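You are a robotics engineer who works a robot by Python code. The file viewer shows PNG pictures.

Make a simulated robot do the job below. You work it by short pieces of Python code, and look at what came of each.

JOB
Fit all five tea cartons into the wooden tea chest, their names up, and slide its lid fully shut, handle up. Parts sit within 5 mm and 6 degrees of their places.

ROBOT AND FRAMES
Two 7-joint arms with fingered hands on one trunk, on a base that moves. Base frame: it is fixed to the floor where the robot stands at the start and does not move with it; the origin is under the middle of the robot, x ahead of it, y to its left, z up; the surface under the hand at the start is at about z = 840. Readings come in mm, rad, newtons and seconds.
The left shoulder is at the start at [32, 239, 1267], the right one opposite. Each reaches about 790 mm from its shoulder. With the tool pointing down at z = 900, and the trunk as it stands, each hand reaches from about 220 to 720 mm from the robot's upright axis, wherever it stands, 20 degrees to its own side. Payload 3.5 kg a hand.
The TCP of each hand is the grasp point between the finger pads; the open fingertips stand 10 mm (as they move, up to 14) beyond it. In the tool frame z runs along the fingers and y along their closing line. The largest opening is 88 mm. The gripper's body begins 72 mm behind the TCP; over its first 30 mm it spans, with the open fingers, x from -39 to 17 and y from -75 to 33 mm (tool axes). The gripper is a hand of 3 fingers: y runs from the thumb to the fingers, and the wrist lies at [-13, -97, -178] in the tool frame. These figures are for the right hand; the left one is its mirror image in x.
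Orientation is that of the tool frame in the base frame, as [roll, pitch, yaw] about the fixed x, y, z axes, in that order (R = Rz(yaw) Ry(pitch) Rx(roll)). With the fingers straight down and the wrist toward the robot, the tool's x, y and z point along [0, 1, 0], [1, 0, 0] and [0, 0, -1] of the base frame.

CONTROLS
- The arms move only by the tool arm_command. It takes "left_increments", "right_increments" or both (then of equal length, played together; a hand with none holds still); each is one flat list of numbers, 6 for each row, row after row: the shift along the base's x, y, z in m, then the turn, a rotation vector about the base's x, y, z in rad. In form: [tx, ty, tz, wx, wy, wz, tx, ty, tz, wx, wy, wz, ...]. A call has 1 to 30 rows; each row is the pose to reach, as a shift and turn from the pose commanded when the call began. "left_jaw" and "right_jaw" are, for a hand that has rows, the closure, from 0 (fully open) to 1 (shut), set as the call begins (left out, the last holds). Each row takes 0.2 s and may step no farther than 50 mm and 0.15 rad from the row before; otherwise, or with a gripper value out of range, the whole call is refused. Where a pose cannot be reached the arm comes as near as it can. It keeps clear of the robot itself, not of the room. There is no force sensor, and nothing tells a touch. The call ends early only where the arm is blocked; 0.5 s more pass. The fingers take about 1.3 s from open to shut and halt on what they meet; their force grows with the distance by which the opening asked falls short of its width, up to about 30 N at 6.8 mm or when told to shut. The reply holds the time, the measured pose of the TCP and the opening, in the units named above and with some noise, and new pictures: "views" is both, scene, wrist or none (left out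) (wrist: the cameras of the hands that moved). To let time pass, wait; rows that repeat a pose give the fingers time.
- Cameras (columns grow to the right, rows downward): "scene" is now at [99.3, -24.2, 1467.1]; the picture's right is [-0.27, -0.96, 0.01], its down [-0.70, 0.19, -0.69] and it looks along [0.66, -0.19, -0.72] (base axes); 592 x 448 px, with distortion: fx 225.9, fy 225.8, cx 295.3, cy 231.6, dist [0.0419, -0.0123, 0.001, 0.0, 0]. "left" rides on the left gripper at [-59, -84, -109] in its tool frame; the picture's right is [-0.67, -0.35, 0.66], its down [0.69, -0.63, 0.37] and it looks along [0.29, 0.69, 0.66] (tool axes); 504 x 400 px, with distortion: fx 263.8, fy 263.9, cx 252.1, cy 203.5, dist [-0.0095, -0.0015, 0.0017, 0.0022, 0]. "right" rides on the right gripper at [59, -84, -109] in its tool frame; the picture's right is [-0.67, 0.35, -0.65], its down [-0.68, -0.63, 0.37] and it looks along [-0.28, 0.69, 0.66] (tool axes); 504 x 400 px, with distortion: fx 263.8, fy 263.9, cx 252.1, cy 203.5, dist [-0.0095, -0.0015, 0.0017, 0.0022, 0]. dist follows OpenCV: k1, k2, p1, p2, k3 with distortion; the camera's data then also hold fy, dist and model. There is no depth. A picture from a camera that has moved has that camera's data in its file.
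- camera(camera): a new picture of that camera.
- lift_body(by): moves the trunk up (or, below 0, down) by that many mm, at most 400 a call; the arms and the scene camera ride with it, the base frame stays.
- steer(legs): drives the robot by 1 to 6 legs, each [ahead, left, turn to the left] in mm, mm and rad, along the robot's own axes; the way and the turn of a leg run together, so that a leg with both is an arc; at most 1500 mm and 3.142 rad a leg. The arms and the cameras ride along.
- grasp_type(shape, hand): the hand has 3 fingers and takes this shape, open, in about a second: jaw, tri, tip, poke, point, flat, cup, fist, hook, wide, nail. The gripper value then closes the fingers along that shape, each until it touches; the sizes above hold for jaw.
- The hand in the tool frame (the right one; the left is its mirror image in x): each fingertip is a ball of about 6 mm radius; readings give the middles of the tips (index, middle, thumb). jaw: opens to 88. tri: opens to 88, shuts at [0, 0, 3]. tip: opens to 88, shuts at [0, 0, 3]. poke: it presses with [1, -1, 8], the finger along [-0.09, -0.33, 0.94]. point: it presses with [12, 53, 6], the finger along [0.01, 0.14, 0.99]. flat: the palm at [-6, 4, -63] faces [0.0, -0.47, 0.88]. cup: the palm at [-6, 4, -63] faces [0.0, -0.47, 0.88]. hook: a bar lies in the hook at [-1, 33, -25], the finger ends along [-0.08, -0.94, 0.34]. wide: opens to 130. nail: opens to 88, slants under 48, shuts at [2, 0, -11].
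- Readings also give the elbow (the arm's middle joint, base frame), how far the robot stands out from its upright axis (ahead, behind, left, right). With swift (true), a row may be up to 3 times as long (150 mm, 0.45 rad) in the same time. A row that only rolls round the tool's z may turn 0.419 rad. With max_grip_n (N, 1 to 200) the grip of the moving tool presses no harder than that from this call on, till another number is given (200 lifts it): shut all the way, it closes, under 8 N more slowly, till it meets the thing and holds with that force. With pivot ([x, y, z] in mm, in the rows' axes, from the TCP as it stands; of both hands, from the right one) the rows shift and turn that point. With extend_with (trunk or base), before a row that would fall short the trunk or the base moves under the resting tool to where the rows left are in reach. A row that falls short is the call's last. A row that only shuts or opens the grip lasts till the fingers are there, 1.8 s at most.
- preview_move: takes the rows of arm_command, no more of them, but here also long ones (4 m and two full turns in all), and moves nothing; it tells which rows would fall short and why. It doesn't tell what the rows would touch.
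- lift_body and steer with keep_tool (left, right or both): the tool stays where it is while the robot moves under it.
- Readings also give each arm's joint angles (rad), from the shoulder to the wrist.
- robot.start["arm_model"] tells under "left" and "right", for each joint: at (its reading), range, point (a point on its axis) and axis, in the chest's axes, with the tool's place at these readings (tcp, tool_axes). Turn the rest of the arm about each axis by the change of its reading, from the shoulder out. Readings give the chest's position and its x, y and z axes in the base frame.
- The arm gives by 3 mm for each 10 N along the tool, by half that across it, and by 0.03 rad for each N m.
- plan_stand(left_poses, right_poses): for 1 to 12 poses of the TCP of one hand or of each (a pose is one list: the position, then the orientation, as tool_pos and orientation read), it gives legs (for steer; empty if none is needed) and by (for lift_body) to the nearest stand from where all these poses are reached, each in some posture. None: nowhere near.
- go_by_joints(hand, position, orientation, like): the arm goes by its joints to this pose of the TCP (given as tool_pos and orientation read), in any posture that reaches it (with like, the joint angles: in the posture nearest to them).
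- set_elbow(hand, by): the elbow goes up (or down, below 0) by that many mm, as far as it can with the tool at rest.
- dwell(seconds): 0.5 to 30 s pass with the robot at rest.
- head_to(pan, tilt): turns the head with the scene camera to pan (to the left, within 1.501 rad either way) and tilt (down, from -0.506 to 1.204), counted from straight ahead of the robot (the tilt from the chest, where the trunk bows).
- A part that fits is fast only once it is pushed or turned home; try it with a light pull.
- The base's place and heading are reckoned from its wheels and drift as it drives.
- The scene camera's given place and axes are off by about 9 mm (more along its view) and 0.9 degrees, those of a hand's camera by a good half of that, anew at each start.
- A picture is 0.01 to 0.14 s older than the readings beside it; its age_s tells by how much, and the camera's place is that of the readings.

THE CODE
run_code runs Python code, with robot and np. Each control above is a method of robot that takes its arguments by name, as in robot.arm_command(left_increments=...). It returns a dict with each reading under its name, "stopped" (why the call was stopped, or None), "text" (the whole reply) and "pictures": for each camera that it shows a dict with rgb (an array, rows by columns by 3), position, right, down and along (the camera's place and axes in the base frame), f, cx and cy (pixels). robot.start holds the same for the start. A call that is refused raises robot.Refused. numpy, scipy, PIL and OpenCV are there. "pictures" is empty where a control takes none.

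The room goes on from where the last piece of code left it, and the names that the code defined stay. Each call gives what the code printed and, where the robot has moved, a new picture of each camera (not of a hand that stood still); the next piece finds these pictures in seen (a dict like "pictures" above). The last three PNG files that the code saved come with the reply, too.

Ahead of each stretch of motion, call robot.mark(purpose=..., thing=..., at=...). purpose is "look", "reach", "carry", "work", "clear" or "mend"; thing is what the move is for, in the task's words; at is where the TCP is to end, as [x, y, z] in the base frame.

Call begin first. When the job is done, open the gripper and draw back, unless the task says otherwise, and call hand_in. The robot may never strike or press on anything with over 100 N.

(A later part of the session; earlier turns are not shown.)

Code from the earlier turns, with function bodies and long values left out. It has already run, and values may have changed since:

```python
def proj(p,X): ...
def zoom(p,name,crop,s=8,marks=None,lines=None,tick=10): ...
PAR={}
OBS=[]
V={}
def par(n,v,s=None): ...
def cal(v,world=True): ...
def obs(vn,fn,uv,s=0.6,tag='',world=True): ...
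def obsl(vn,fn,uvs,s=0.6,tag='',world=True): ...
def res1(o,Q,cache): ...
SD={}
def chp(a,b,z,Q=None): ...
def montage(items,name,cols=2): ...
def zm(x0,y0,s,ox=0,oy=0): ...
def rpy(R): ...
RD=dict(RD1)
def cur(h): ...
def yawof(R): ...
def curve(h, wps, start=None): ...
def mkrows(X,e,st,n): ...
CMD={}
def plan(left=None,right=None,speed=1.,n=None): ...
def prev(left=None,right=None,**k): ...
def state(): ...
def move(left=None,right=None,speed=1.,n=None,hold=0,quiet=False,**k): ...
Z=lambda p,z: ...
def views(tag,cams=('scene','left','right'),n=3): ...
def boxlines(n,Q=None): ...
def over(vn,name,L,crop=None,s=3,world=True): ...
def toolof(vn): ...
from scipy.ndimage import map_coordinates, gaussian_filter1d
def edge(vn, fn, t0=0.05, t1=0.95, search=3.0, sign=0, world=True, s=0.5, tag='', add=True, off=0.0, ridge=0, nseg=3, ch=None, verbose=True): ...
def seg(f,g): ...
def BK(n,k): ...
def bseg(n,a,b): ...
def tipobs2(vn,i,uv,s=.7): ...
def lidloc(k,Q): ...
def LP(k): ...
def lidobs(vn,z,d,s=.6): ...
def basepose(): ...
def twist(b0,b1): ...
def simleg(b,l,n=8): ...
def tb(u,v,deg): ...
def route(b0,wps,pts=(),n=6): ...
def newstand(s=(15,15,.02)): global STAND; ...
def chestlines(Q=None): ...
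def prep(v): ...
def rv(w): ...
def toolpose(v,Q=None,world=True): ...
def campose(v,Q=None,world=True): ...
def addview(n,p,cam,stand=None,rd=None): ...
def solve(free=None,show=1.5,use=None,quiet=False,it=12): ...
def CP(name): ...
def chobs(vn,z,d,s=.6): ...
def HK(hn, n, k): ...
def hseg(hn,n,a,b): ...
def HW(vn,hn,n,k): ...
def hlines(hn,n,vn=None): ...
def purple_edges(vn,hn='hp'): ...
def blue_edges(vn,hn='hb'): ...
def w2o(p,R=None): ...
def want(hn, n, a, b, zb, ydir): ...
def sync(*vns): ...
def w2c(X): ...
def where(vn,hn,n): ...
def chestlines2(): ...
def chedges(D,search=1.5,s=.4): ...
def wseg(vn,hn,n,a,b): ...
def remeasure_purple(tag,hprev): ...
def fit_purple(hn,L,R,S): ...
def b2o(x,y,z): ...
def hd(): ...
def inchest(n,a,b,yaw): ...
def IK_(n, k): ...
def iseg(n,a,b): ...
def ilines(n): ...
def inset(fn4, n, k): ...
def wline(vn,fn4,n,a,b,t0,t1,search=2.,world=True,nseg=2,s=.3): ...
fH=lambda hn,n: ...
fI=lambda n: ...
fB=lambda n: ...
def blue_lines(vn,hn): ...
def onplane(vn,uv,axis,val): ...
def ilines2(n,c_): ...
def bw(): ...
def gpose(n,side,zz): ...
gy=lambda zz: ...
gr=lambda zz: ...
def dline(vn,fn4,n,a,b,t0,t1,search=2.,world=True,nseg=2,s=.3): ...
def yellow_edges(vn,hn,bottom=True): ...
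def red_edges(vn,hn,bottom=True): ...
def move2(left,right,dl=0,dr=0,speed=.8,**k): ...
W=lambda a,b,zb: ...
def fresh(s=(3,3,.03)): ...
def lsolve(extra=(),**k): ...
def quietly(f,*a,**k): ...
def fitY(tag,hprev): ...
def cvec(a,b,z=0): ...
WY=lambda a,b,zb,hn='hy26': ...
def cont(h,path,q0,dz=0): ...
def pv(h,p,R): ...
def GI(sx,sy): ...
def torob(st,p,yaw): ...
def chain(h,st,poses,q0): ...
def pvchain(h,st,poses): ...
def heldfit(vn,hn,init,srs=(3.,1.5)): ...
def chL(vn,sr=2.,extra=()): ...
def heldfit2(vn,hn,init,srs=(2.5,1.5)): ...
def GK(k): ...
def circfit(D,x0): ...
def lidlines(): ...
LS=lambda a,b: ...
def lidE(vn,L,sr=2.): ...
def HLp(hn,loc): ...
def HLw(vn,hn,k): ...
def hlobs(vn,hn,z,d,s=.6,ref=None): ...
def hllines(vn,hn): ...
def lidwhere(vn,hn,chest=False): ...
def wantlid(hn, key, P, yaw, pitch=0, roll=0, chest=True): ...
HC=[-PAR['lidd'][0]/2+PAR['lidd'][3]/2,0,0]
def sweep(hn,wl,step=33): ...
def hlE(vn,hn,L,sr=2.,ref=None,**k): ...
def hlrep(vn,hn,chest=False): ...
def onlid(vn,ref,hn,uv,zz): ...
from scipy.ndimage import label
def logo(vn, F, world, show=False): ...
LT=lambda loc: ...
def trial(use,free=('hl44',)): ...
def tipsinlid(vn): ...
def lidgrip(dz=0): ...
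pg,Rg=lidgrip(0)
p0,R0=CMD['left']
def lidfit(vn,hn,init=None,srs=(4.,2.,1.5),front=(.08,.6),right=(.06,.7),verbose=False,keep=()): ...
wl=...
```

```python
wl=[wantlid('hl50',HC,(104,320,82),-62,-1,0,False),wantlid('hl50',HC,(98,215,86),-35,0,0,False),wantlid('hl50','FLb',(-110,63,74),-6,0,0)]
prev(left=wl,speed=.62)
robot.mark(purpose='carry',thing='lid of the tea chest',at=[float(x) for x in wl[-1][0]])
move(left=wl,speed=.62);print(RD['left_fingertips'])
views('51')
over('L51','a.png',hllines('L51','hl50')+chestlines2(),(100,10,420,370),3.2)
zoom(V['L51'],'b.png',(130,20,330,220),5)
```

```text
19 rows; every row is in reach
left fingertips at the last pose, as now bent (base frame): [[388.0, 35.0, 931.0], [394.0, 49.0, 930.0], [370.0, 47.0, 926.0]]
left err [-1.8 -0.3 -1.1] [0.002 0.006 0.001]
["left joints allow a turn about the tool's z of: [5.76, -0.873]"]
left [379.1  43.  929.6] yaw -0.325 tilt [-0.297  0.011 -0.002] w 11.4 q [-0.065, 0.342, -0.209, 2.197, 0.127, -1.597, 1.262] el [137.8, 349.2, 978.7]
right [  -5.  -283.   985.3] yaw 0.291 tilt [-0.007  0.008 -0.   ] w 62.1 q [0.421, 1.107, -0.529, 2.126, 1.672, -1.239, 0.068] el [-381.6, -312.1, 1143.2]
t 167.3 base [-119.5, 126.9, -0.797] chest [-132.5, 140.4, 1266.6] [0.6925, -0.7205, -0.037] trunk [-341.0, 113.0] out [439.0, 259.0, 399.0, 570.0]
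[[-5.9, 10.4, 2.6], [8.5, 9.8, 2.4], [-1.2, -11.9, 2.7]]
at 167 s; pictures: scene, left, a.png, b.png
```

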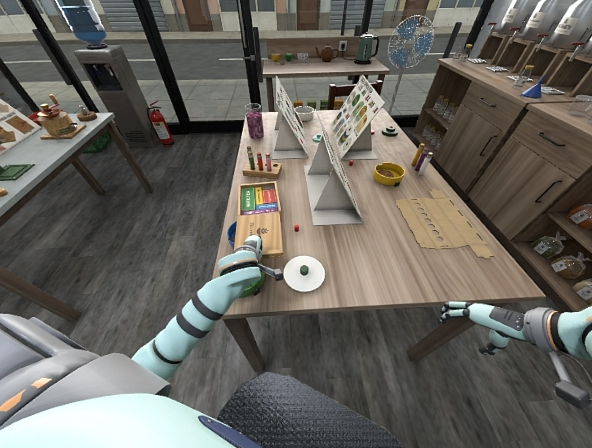

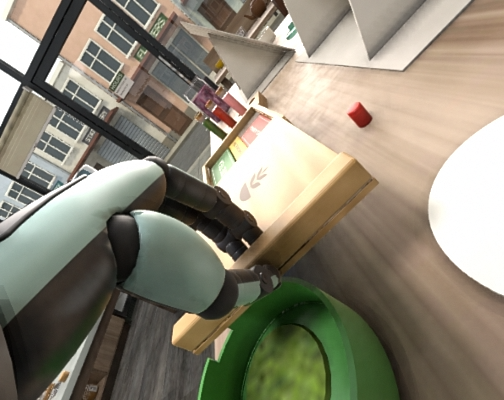

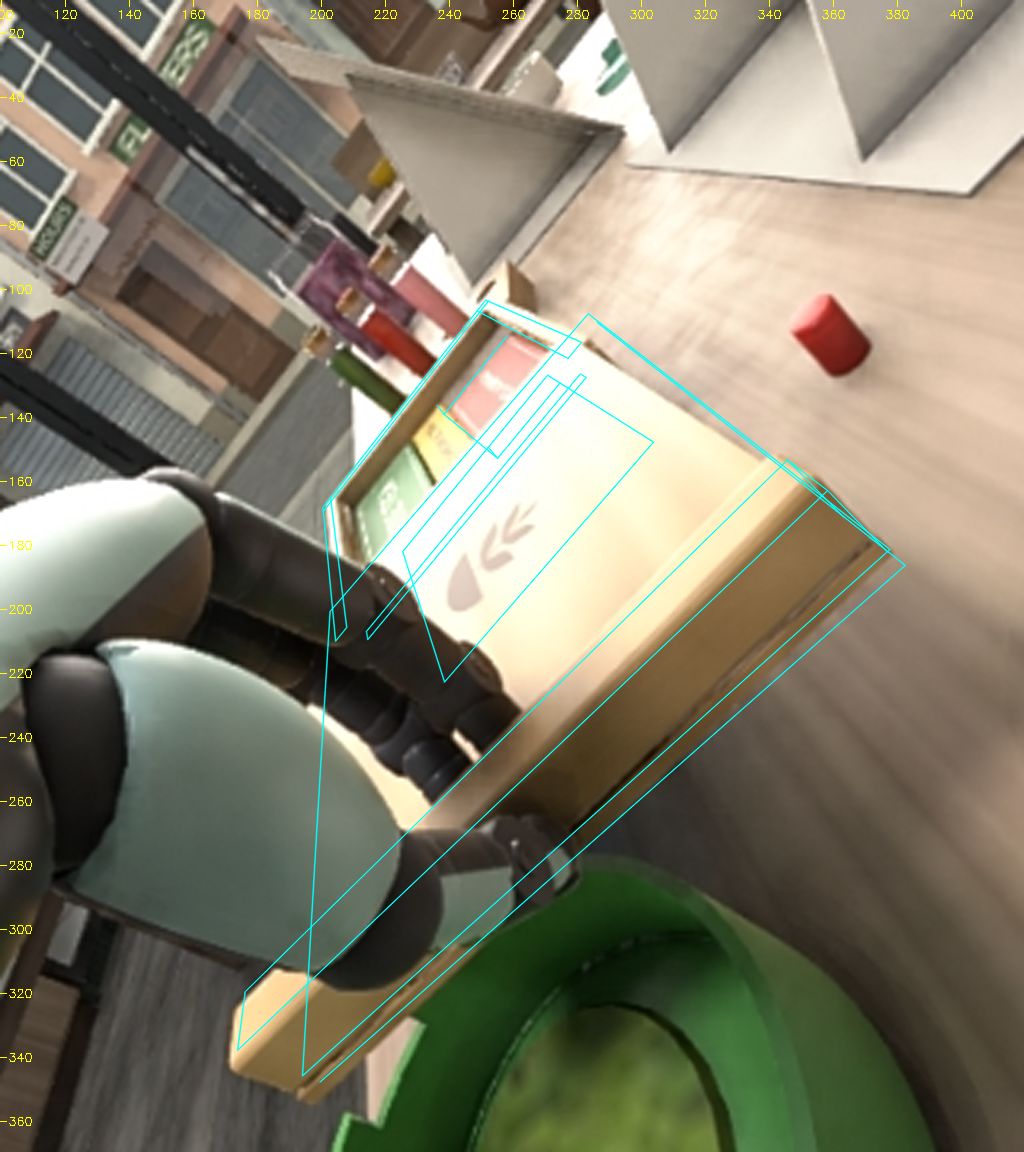

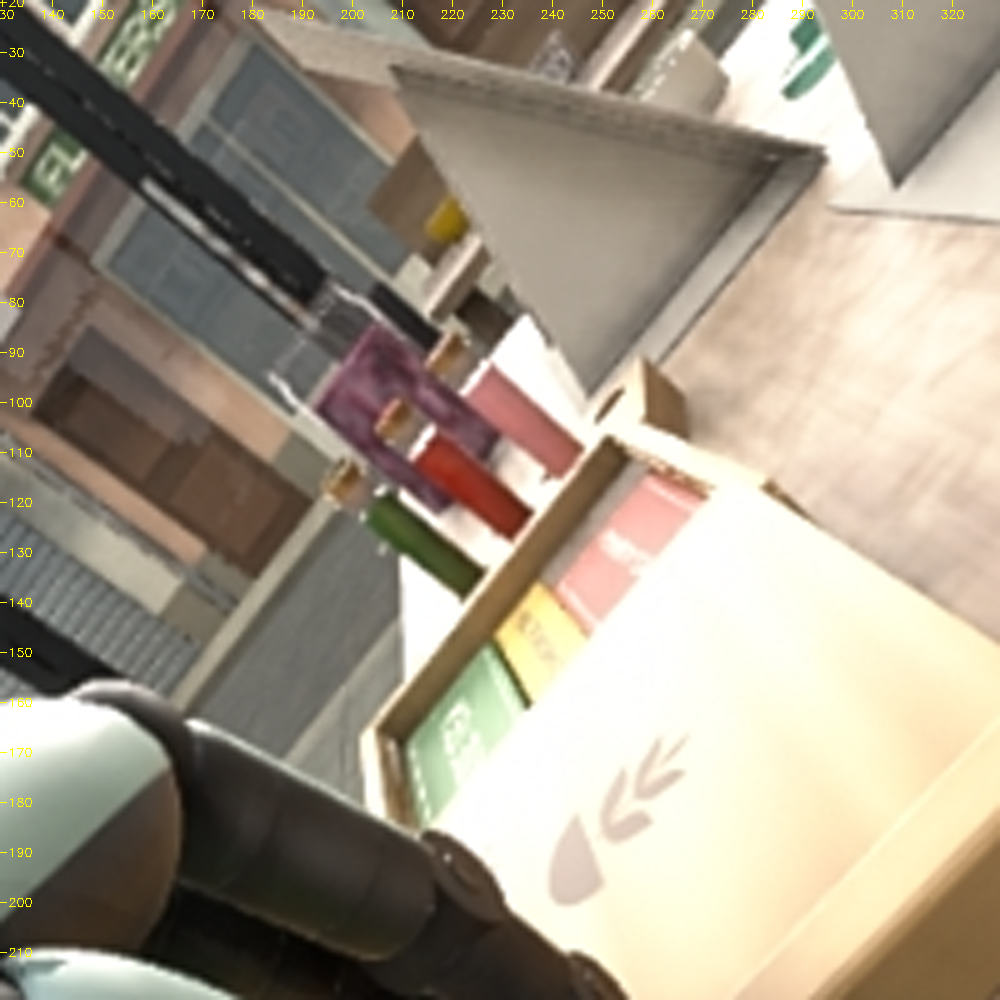

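```python
def zoomg(vn,name,crop,s,g=2.5):
    p=dict(V[vn]);p['rgb']=(255*(p['rgb']/255.)**g).astype(np.uint8);zoom(p,name,crop,s)
zoomg('L51','a.png',(195,90,305,210),9,3)
zoom(V['L51'],'b.png',(160,140,390,365),4.5)
montage([('S51',(225,172,300,268),9),('R51',(262,0,337,96),9)],'c.png')
```

```text
at 167 s; pictures: a.png, b.png, c.png
```

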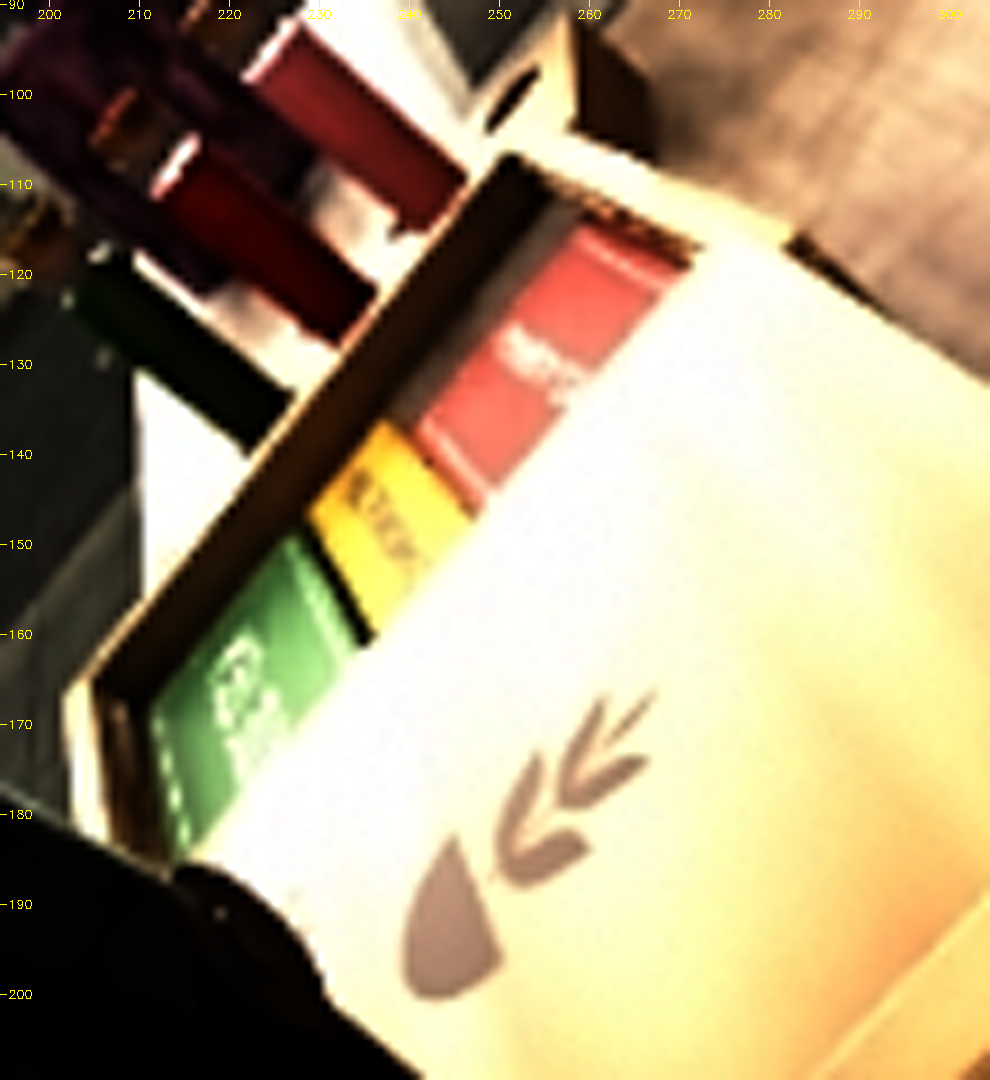

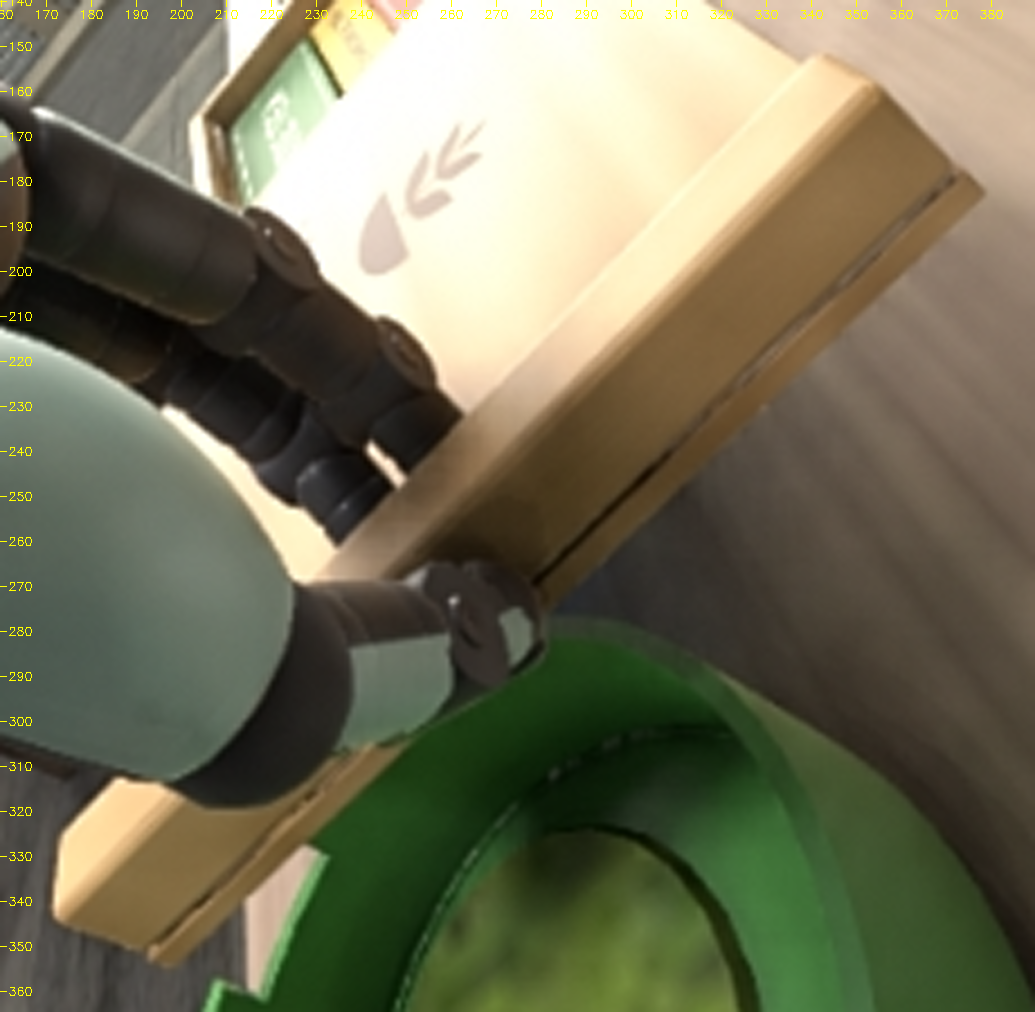

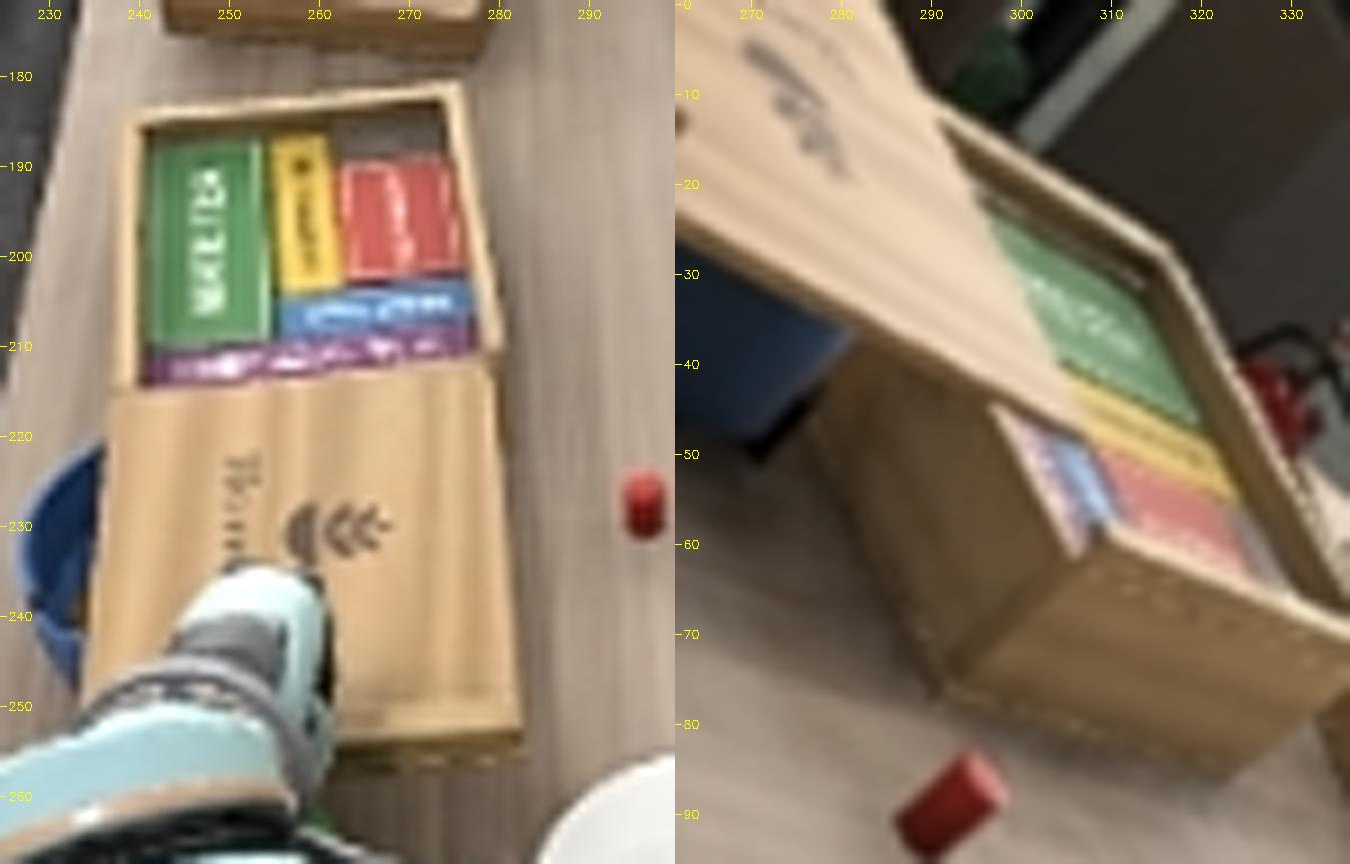

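```python
par('hl51',PAR['hl50'],[3,3,3,.15,.15,.15])
hlobs('L51','hl51',zm(160,140,4.5),dict(NRb=(988,191),NLb=(169,970),hNLt=(51,916),hNRt=(884,86),hFRt=(824,52)))
obsl('L51',seg(HLp('hl51','FRt'),HLp('hl51','FLt')),[zm(195,90,9)(*q) for q in[(680,272),(480,518),(375,642),(230,812)]],.6,'fr','tool')
obsl('L51',seg(HLp('hl51','FRt'),HLp('hl51','NRt')),[zm(195,90,9)(*q) for q in[(800,257),(985,380)]],.6,'ri','tool')
solve(free=['hl51'],quiet=True)
lidfit('L51','hl51',None,(2.,1.5),front=None,right=(.25,.7),verbose=True,keep=('fr','ri'));hlrep('L51','hl51',True)
zS=zm(225,172,9);zR=zm(262,0,9,675)
chobs('R51',zR,dict(NRb=(945,703),FRb=(1228,781),FLt=(1170,248),NRt=(1106,535)),.7)
lsolve(['st6'],quiet=True)
chedges({'R51':[('NLt','FLt',.15,.95),('FLt','FRt',.05,.6),('NRt','FRt',.08,.9),('NRb','FRb',.1,.9),('lNL','lNR',.7,.97)],'S51':[('NRt','FRt',.1,.95)],'L51':[('NRt','FRt',.05,.6)]},1.5)
lsolve(['st6'],quiet=True)
over('L51','a.png',hllines('L51','hl51')[:1]+chestlines2()[:4]+sum([ilines(n) for n in('red','yellow','green')],[]),(195,90,305,210),9)
over('R51','b.png',hllines('L51','hl51')[:2]+chestlines2()[:4],(262,0,342,96),11)
over('S51','c.png',hllines('L51','hl51')[:1]+chestlines2()[:4],(225,172,300,268),10)
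hlrep('L51','hl51',True);print(PAR['st6'],PAR['ch'],[PAR[k].round(3).tolist() for k in('v_L51','v_R51')])
```

```text
cost 6.9 prior 0.5 n 16 it 2
code106:11: RuntimeWarning: invalid value encountered in scalar divide
  w=np.array([b[0] for b in lv]);c2=np.array([[b[1],b[2]] for b in lv]).T@w/w.sum();c1=np.array(bowl[1:3])
   L51 logo [-15.69, 9.96] 6976 nan 0.0
no logo invalid index to scalar variable.
cost 272.3 prior 0.3 n 18 it 2
   L51 hlNRbNLb [0.1, -0.4] [13, 8]
   L51 hlNRbNLb [0.0, 0.1] [35, 19]
   L51 hlhNLthNLb [-0.2, -0.2] [21, 25]
   L51 hlhNRthNRb [0.0, 0.0] [55, 46]
   L51 hlFRtNRt [-0.4, -0.2] [57, 44]
   L51 logo [-15.07, 9.9] 7315 nan 0.0
no logo invalid index to scalar variable.
  res L51 ri [-1.1 -0.6]
  res L51 logo0 [  3.3 -23.3]
cost 274.1 prior 0.3 n 18 it 1
hl51 [-0.2 -1.   1.8] [17.06, 0.31, -3.09]
{'FLb': [-115.7, 73.1, 74.5], 'FRb': [-122.0, -72.4, 73.4], 'NLb': [-305.1, 81.3, 74.6], 'NRb': [-311.4, -64.2, 73.5]} pitch up -0.02 roll left-up 0.44 yaw -2.48
tips in lid frame [[10.8, -6.3, 14.6], [11.0, 8.1, 14.7], [-10.2, -0.4, 8.0]]
cost 103.4 prior 16.6 n 150 it 2
   R51 NLtFLt [-0.1, -0.2] [88, 98]
   R51 FLtFRt [-0.4, -0.3] [81, 66]
   R51 NRtFRt [0.3, 0.3] [69, 64]
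   R51 NRbFRb [-0.6] [6]
   R51 lNLlNR [0.4, 0.3] [74, 80]
   S51 NRtFRt [-0.2, -0.3] [71, 54]
   L51 NRtFRt [] []
cost 109.4 prior 16.6 n 161 it 1
hl51 [-0.2 -1.   1.8] [17.06, 0.31, -3.09]
{'FLb': [-116.1, 73.4, 74.5], 'FRb': [-122.3, -72.2, 73.4], 'NLb': [-305.5, 81.4, 74.6], 'NRb': [-311.6, -64.2, 73.5]} pitch up -0.02 roll left-up 0.44 yaw -2.42
tips in lid frame [[10.8, -6.3, 14.6], [11.0, 8.1, 14.7], [-10.2, -0.4, 8.0]]
[19.4 34.7 -0. ] [686.8 -18.5  -0.3] [[0.0, 0.0, 0.0, 0.0, 0.0, 0.0], [0.009, 0.239, 0.17, -0.0, 0.0, 0.002]]
at 167 s; pictures: a.png, b.png, c.png
```

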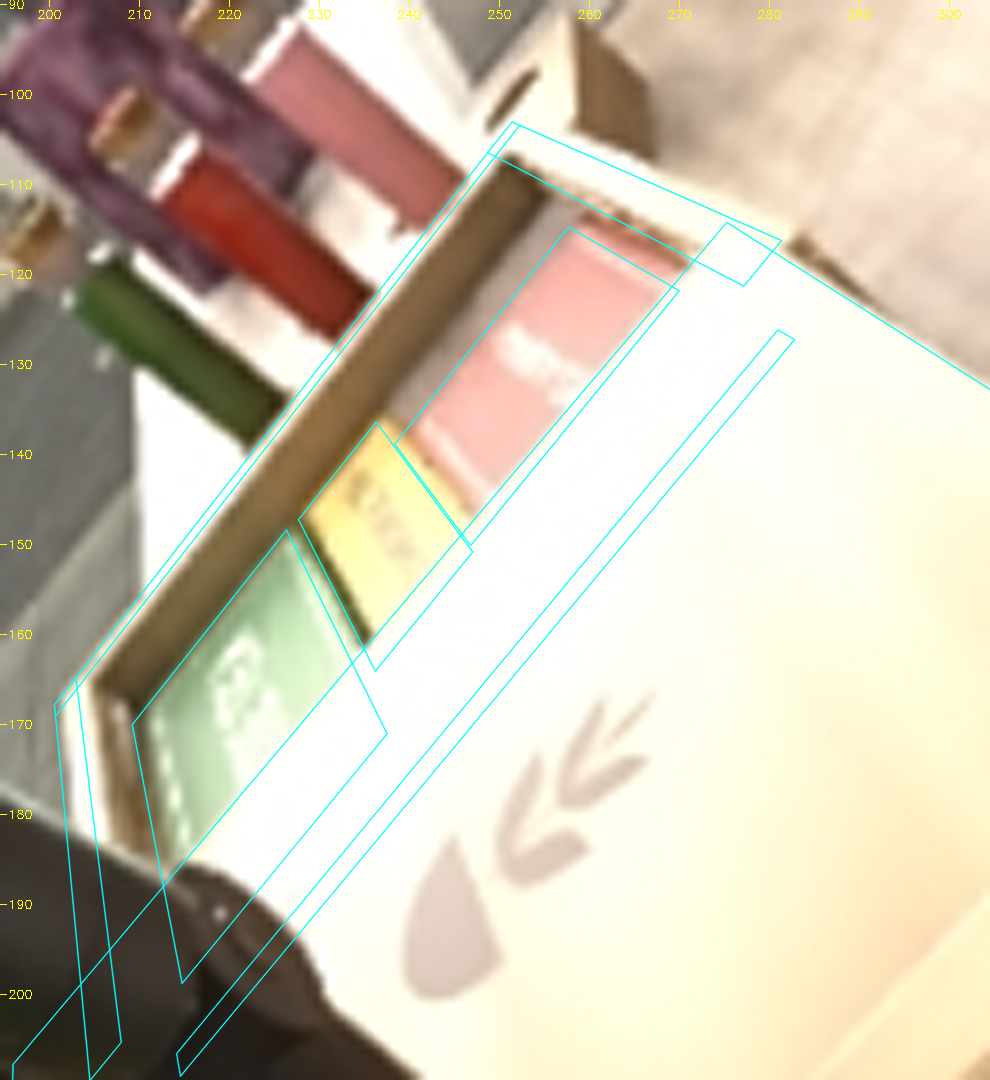

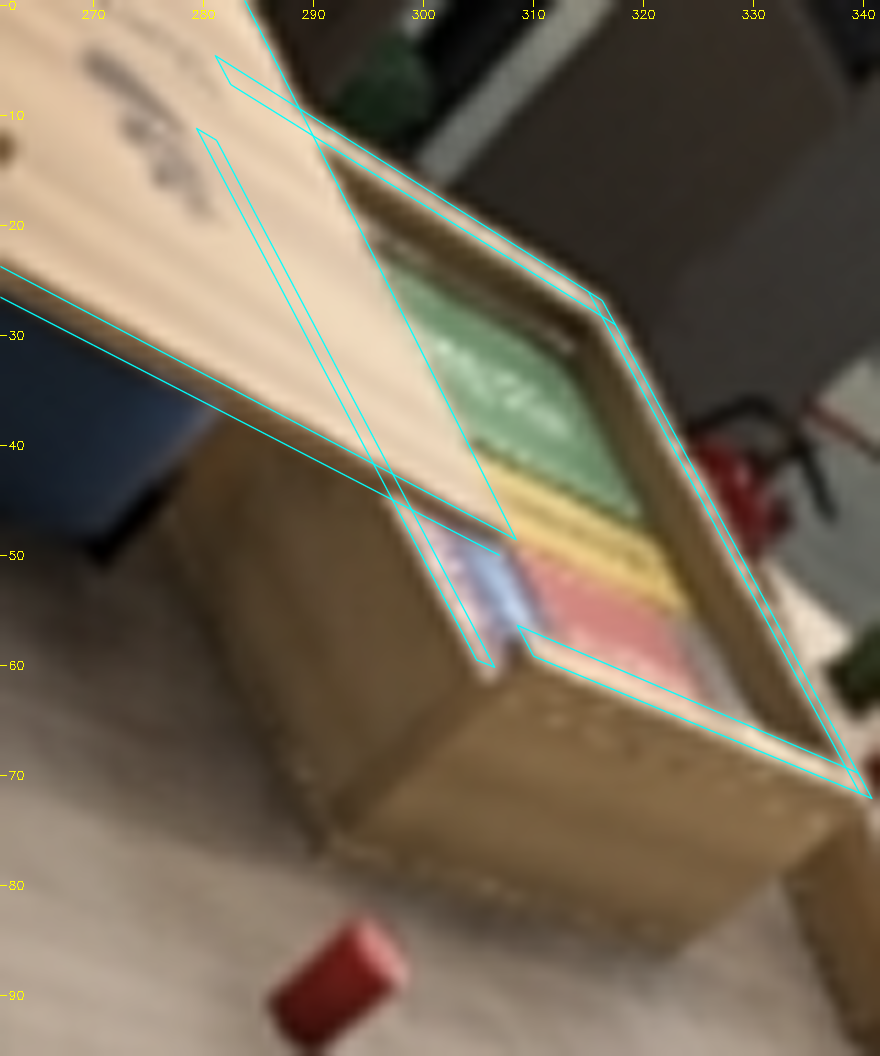

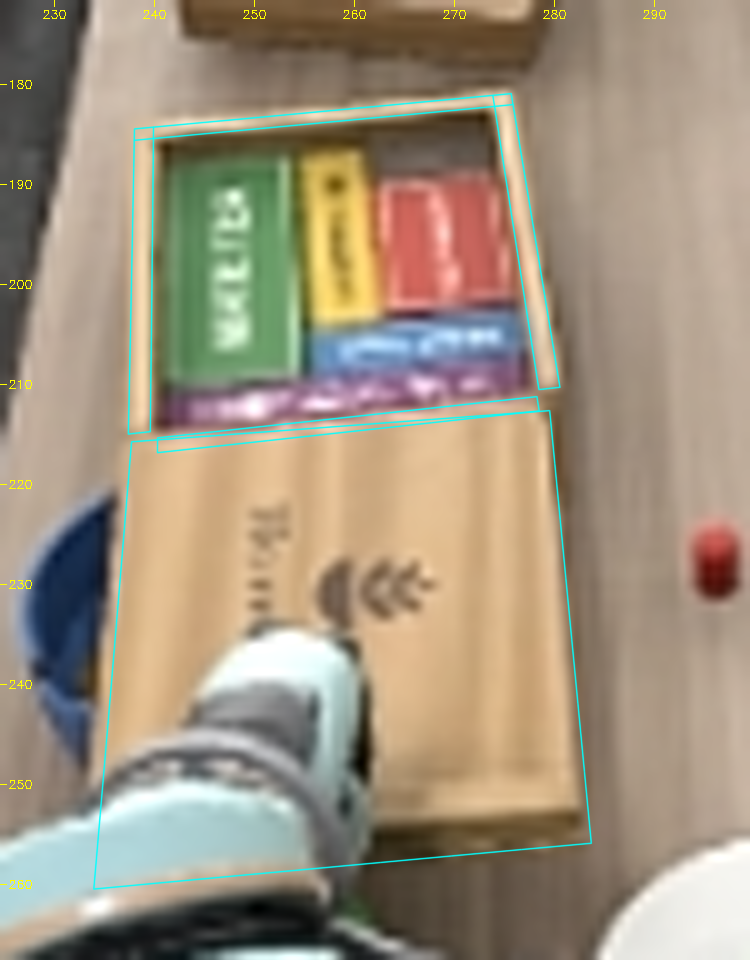

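```python
def logo(vn,F,world,show=False):
    p=cal(vn,world);t=PAR['lidd'][2];O=F([0,0,t])(PAR);ex=F([1,0,t])(PAR)-O;ey=F([0,1,t])(PAR)-O
    gx,gy=np.meshgrid(np.arange(-12,36,.25),np.arange(-38,9,.25));uv=proj(p,O+gx.reshape(-1,1)*ex+gy.reshape(-1,1)*ey)
    im=map_coordinates(p['rgb'][...,:2].astype(float).mean(2),[uv[:,1],uv[:,0]],order=1).reshape(gx.shape)
    bg=np.percentile(im,65);fg=np.median(im[(abs(gx-12.3)<7)&(abs(gy+.5)<2.5)]);m=im<(bg+fg)/2;lb,n=label(m)
    B=[(int((lb==i).sum()),gx[lb==i].mean(),gy[lb==i].mean(),i) for i in range(1,n+1)]
    bowl=max([b for b in B if abs(b[1]-12.3)<8 and abs(b[2]+.5)<4],key=lambda b:b[0]);lv=[b for b in B if b[0]>30 and b[2]<-6 and abs(b[1]-12.3)<18]
    w=np.array([b[0] for b in lv]);c2=np.array([[b[1],b[2]] for b in lv]).T@w/w.sum();c1=np.array(bowl[1:3])
    print('  ',vn,'logo',c1.round(2).tolist(),bowl[0],c2.round(2).tolist(),w.sum());assert 3000<bowl[0]<5600
    for i,c_ in enumerate((c1,c2)):
        def fn(Q,i=i): return F([Q['lg'][2*i],Q['lg'][2*i+1],Q['lidd'][2]])(Q)
        obs(vn,fn,proj(p,(O+c_[0]*ex+c_[1]*ey)[None])[0],(.2,.4)[i],'logo%d'%i,world)
lidfit('L51','hl51',None,(1.5,1.5),front=None,right=(.25,.7),verbose=True,keep=('fr','ri'))
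z=zm(195,90,9)
def FI(s): return lambda Q:chp(Q['chd'][0]/2-Q['chd'][6],s*(Q['chd'][1]/2-Q['lip'][0]),Q['chd'][2],Q)
def chestL(vn,sr=2.5,right=(.3,.9)):
    edge(vn,seg(FI(1),FI(-1)),.08,.92,sr,sign=0,tag='farin',s=.6,nseg=3)
    edge(vn,CP(('FLt','NLt')),.03,.35,sr,tag='lout',s=.6,nseg=1)
    edge(vn,CP(('pFLt','pNLt')),.08,.4,sr,tag='lin',s=.6,nseg=1)
obs('L51',FI(1),z(91,679),.5,'FI+');obs('L51',FI(-1),z(511,151),.6,'FI-');obs('L51',CP('NRt'),z(797,231),.7,'NRt');obs('L51',CP('FLt'),z(60,697),.6,'FLt')
obs('L51',IK_('yellow','++t'),z(306,516),.6,'y');obs('L51',IK_('yellow','+-t'),z(383,419),.6,'y')
hlE('R51','hl51',[('FRt','FLt',.08,.9),('FRb','NRb',.06,.3)],1.5,'L51')
hlE('S51','hl51',[('FRt','FLt',.1,.9),('FLt','NLt',.2,.65),('FRt','NRt',.1,.8)],1.8,'L51')
lsolve(['st6','hl51'],quiet=True)
for o in OBS:
    if o['v'][1:]=='51': print(o['v'],o['tag'],res1(o,PAR,{}).round(1),end='; ')
print();hlrep('L51','hl51',True);print(PAR['st6'],PAR['ch'],[PAR[k].round(3).tolist() for k in('v_L51','v_R51','v_S51')])
over('L51','a.png',hllines('L51','hl51')[:1]+chestlines2()[:4]+sum([ilines(n) for n in('red','yellow','green')],[]),(195,90,305,210),9)
```

```text
L51 logo [11.69, -0.76] 4332 [11.71, -17.6] 3615
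cost 4.6 prior 0.3 n 20 it 1
   L51 hlNRbNLb [0.2, -0.3] [13, 8]
   L51 hlNRbNLb [0.0, 0.1] [36, 19]
   L51 hlhNLthNLb [-0.1, -0.1] [21, 25]
   L51 hlhNRthNRb [-0.1, -0.1] [55, 46]
   L51 hlFRtNRt [0.0, 0.0] [56, 44]
   L51 logo [12.21, -0.39] 4392 [12.17, -17.29] 3648
  res L51 ri [-0.7 -0.3]
cost 4.5 prior 0.3 n 20 it 1
   R51 hlFRtFLt [0.3, 0.4] [33, 73]
   R51 hlFRbNRb [0.3, -1.0] [56, 23]
   S51 hlFRtFLt [1.2, 0.5] [42, 49]
   S51 hlFLtNLt [1.2, 1.4] [95, 81]
   S51 hlFRtNRt [0.5, 0.8] [72, 52]
cost 129.4 prior 23.0 n 203 it 2
L51 fr [ 0.6 -0.1 -0.2 -0.1]; L51 ri [-0.8 -0.3]; R51 NRb [-1.  -0.3]; R51 FRb [0.2 0.1]; R51 FLt [-0.2 -0.1]; R51 NRt [0.6 0.3]; R51 NLtFLt [-0.1 -0.2]; R51 FLtFRt [-0.4 -0.3]; R51 NRtFRt [0.2 0.2]; R51 NRbFRb [-0.7]; R51 lNLlNR [0.4 0.3]; S51 NRtFRt [0.2 0.1]; L51 hlNRbNLb [ 0.3 -0.3]; L51 hlNRbNLb [-0.   0.1]; L51 hlhNLthNLb [-0. -0.]; L51 hlhNRthNRb [-0. -0.]; L51 hlFRtNRt [-0.1 -0. ]; L51 logo0 [ 0.1 -0.1]; L51 logo1 [-0.  -0.1]; L51 FI+ [-0.6  0.4]; L51 FI- [-0.7 -0.1]; L51 NRt [-0.6  0.2]; L51 FLt [0.3 0.2]; L51 y [ 0.1 -0.3]; L51 y [ 0.2 -0.3]; R51 hlFRtFLt [0.1 0.2]; R51 hlFRbNRb [-0.1 -1.4]; S51 hlFRtFLt [ 0.5 -0.2]; S51 hlFLtNLt [0.3 0.5]; S51 hlFRtNRt [-0.2  0.1]; 
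hl51 [-0.2 -1.1  1.9] [17.16, 0.22, -2.97]
{'FLb': [-116.0, 74.5, 74.5], 'FRb': [-122.1, -71.1, 73.5], 'NLb': [-305.4, 82.4, 74.7], 'NRb': [-311.4, -63.2, 73.7]} pitch up -0.04 roll left-up 0.40 yaw -2.39
tips in lid frame [[10.9, -6.2, 14.7], [11.0, 8.2, 14.7], [-10.2, -0.4, 8.0]]
[19.1 34.5 -0. ] [686.7 -18.6  -0.3] [[0.51, 0.599, 0.161, 0.0, -0.001, 0.002], [0.024, 0.321, 0.347, -0.0, 0.001, 0.001], [-0.275, -0.419, -0.399, -0.001, 0.002, -0.001]]
at 167 s; pictures: a.png
```

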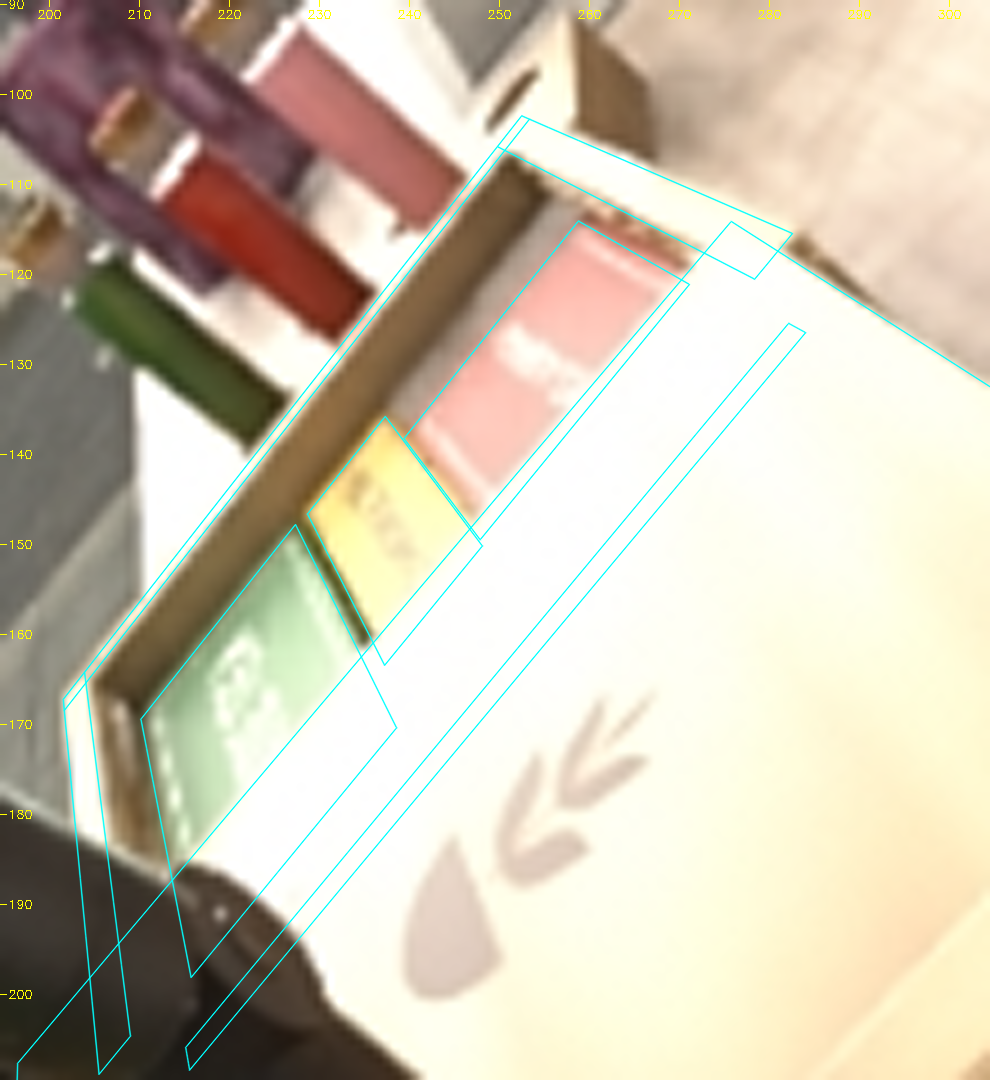

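```python
sync('L51')
wl=[wantlid('hl51','FLb',(-88,61.5,65),-7,-1.2,.4),wantlid('hl51','FLb',(-85.5,61.5,45.5),-7,-2.3,.4)]
sweep('hl51',wl,100);prev(left=wl,n=7)
robot.mark(purpose='carry',thing='lid of the tea chest',at=[float(x) for x in wl[-1][0]])
move(left=wl,n=7);print(RD['left_fingertips'])
views('52')
zoomg('L52','a.png',(195,70,325,210),7.5,2.5)
zoom(V['L52'],'b.png',(160,140,390,365),4.5)
montage([('S52',(225,172,300,268),9),('R52',(262,0,337,96),9)],'c.png')
```

```text
[[313.0, 72.0], [321.0, 217.0], [132.0, 227.0], [124.0, 82.0]] z [75.0, 74.0, 74.0, 75.0] card 128 a max -116
[[329.0, 78.0], [330.0, 224.0], [141.0, 225.0], [140.0, 79.0]] z [72.0, 71.0, 73.0, 74.0] card 121 a max -101
[[340.0, 82.0], [336.0, 227.0], [147.0, 223.0], [150.0, 77.0]] z [68.0, 67.0, 70.0, 71.0] card 118 a max -90
[[344.0, 82.0], [340.0, 228.0], [150.0, 222.0], [154.0, 77.0]] z [61.0, 59.0, 65.0, 66.0] card 117 a max -87
[[345.0, 82.0], [341.0, 227.0], [151.0, 222.0], [155.0, 77.0]] z [46.0, 44.0, 52.0, 53.0] card 118 a max -86
7 rows; every row is in reach
left fingertips at the last pose, as now bent (base frame): [[414.0, 30.0, 909.0], [419.0, 44.0, 909.0], [395.0, 43.0, 904.0]]
left err [-0.6  1.3  1.5] [-0.005 -0.006  0.003]
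["left joints allow a turn about the tool's z of: [5.585, -1.047]"]
left [405.8  40.2 909.8] yaw -0.400 tilt [-0.267  0.007 -0.001] w 11.5 q [-0.033, 0.429, -0.178, 2.086, 0.225, -1.457, 1.189] el [159.4, 360.0, 990.7]
right [  -4.8 -282.9  985.3] yaw 0.291 tilt [-0.007  0.008 -0.   ] w 62.1 q [0.421, 1.107, -0.529, 2.126, 1.672, -1.239, 0.068] el [-381.6, -312.1, 1143.2]
t 169.8 base [-119.5, 126.9, -0.797] chest [-132.3, 140.5, 1266.6] [0.6925, -0.7205, -0.0371] trunk [-341.0, 113.0] out [462.0, 259.0, 429.0, 570.0]
[[-5.9, 10.4, 2.6], [8.5, 9.8, 2.4], [-1.2, -11.9, 2.7]]
at 170 s; pictures: scene, left, a.png, b.png, c.png
```

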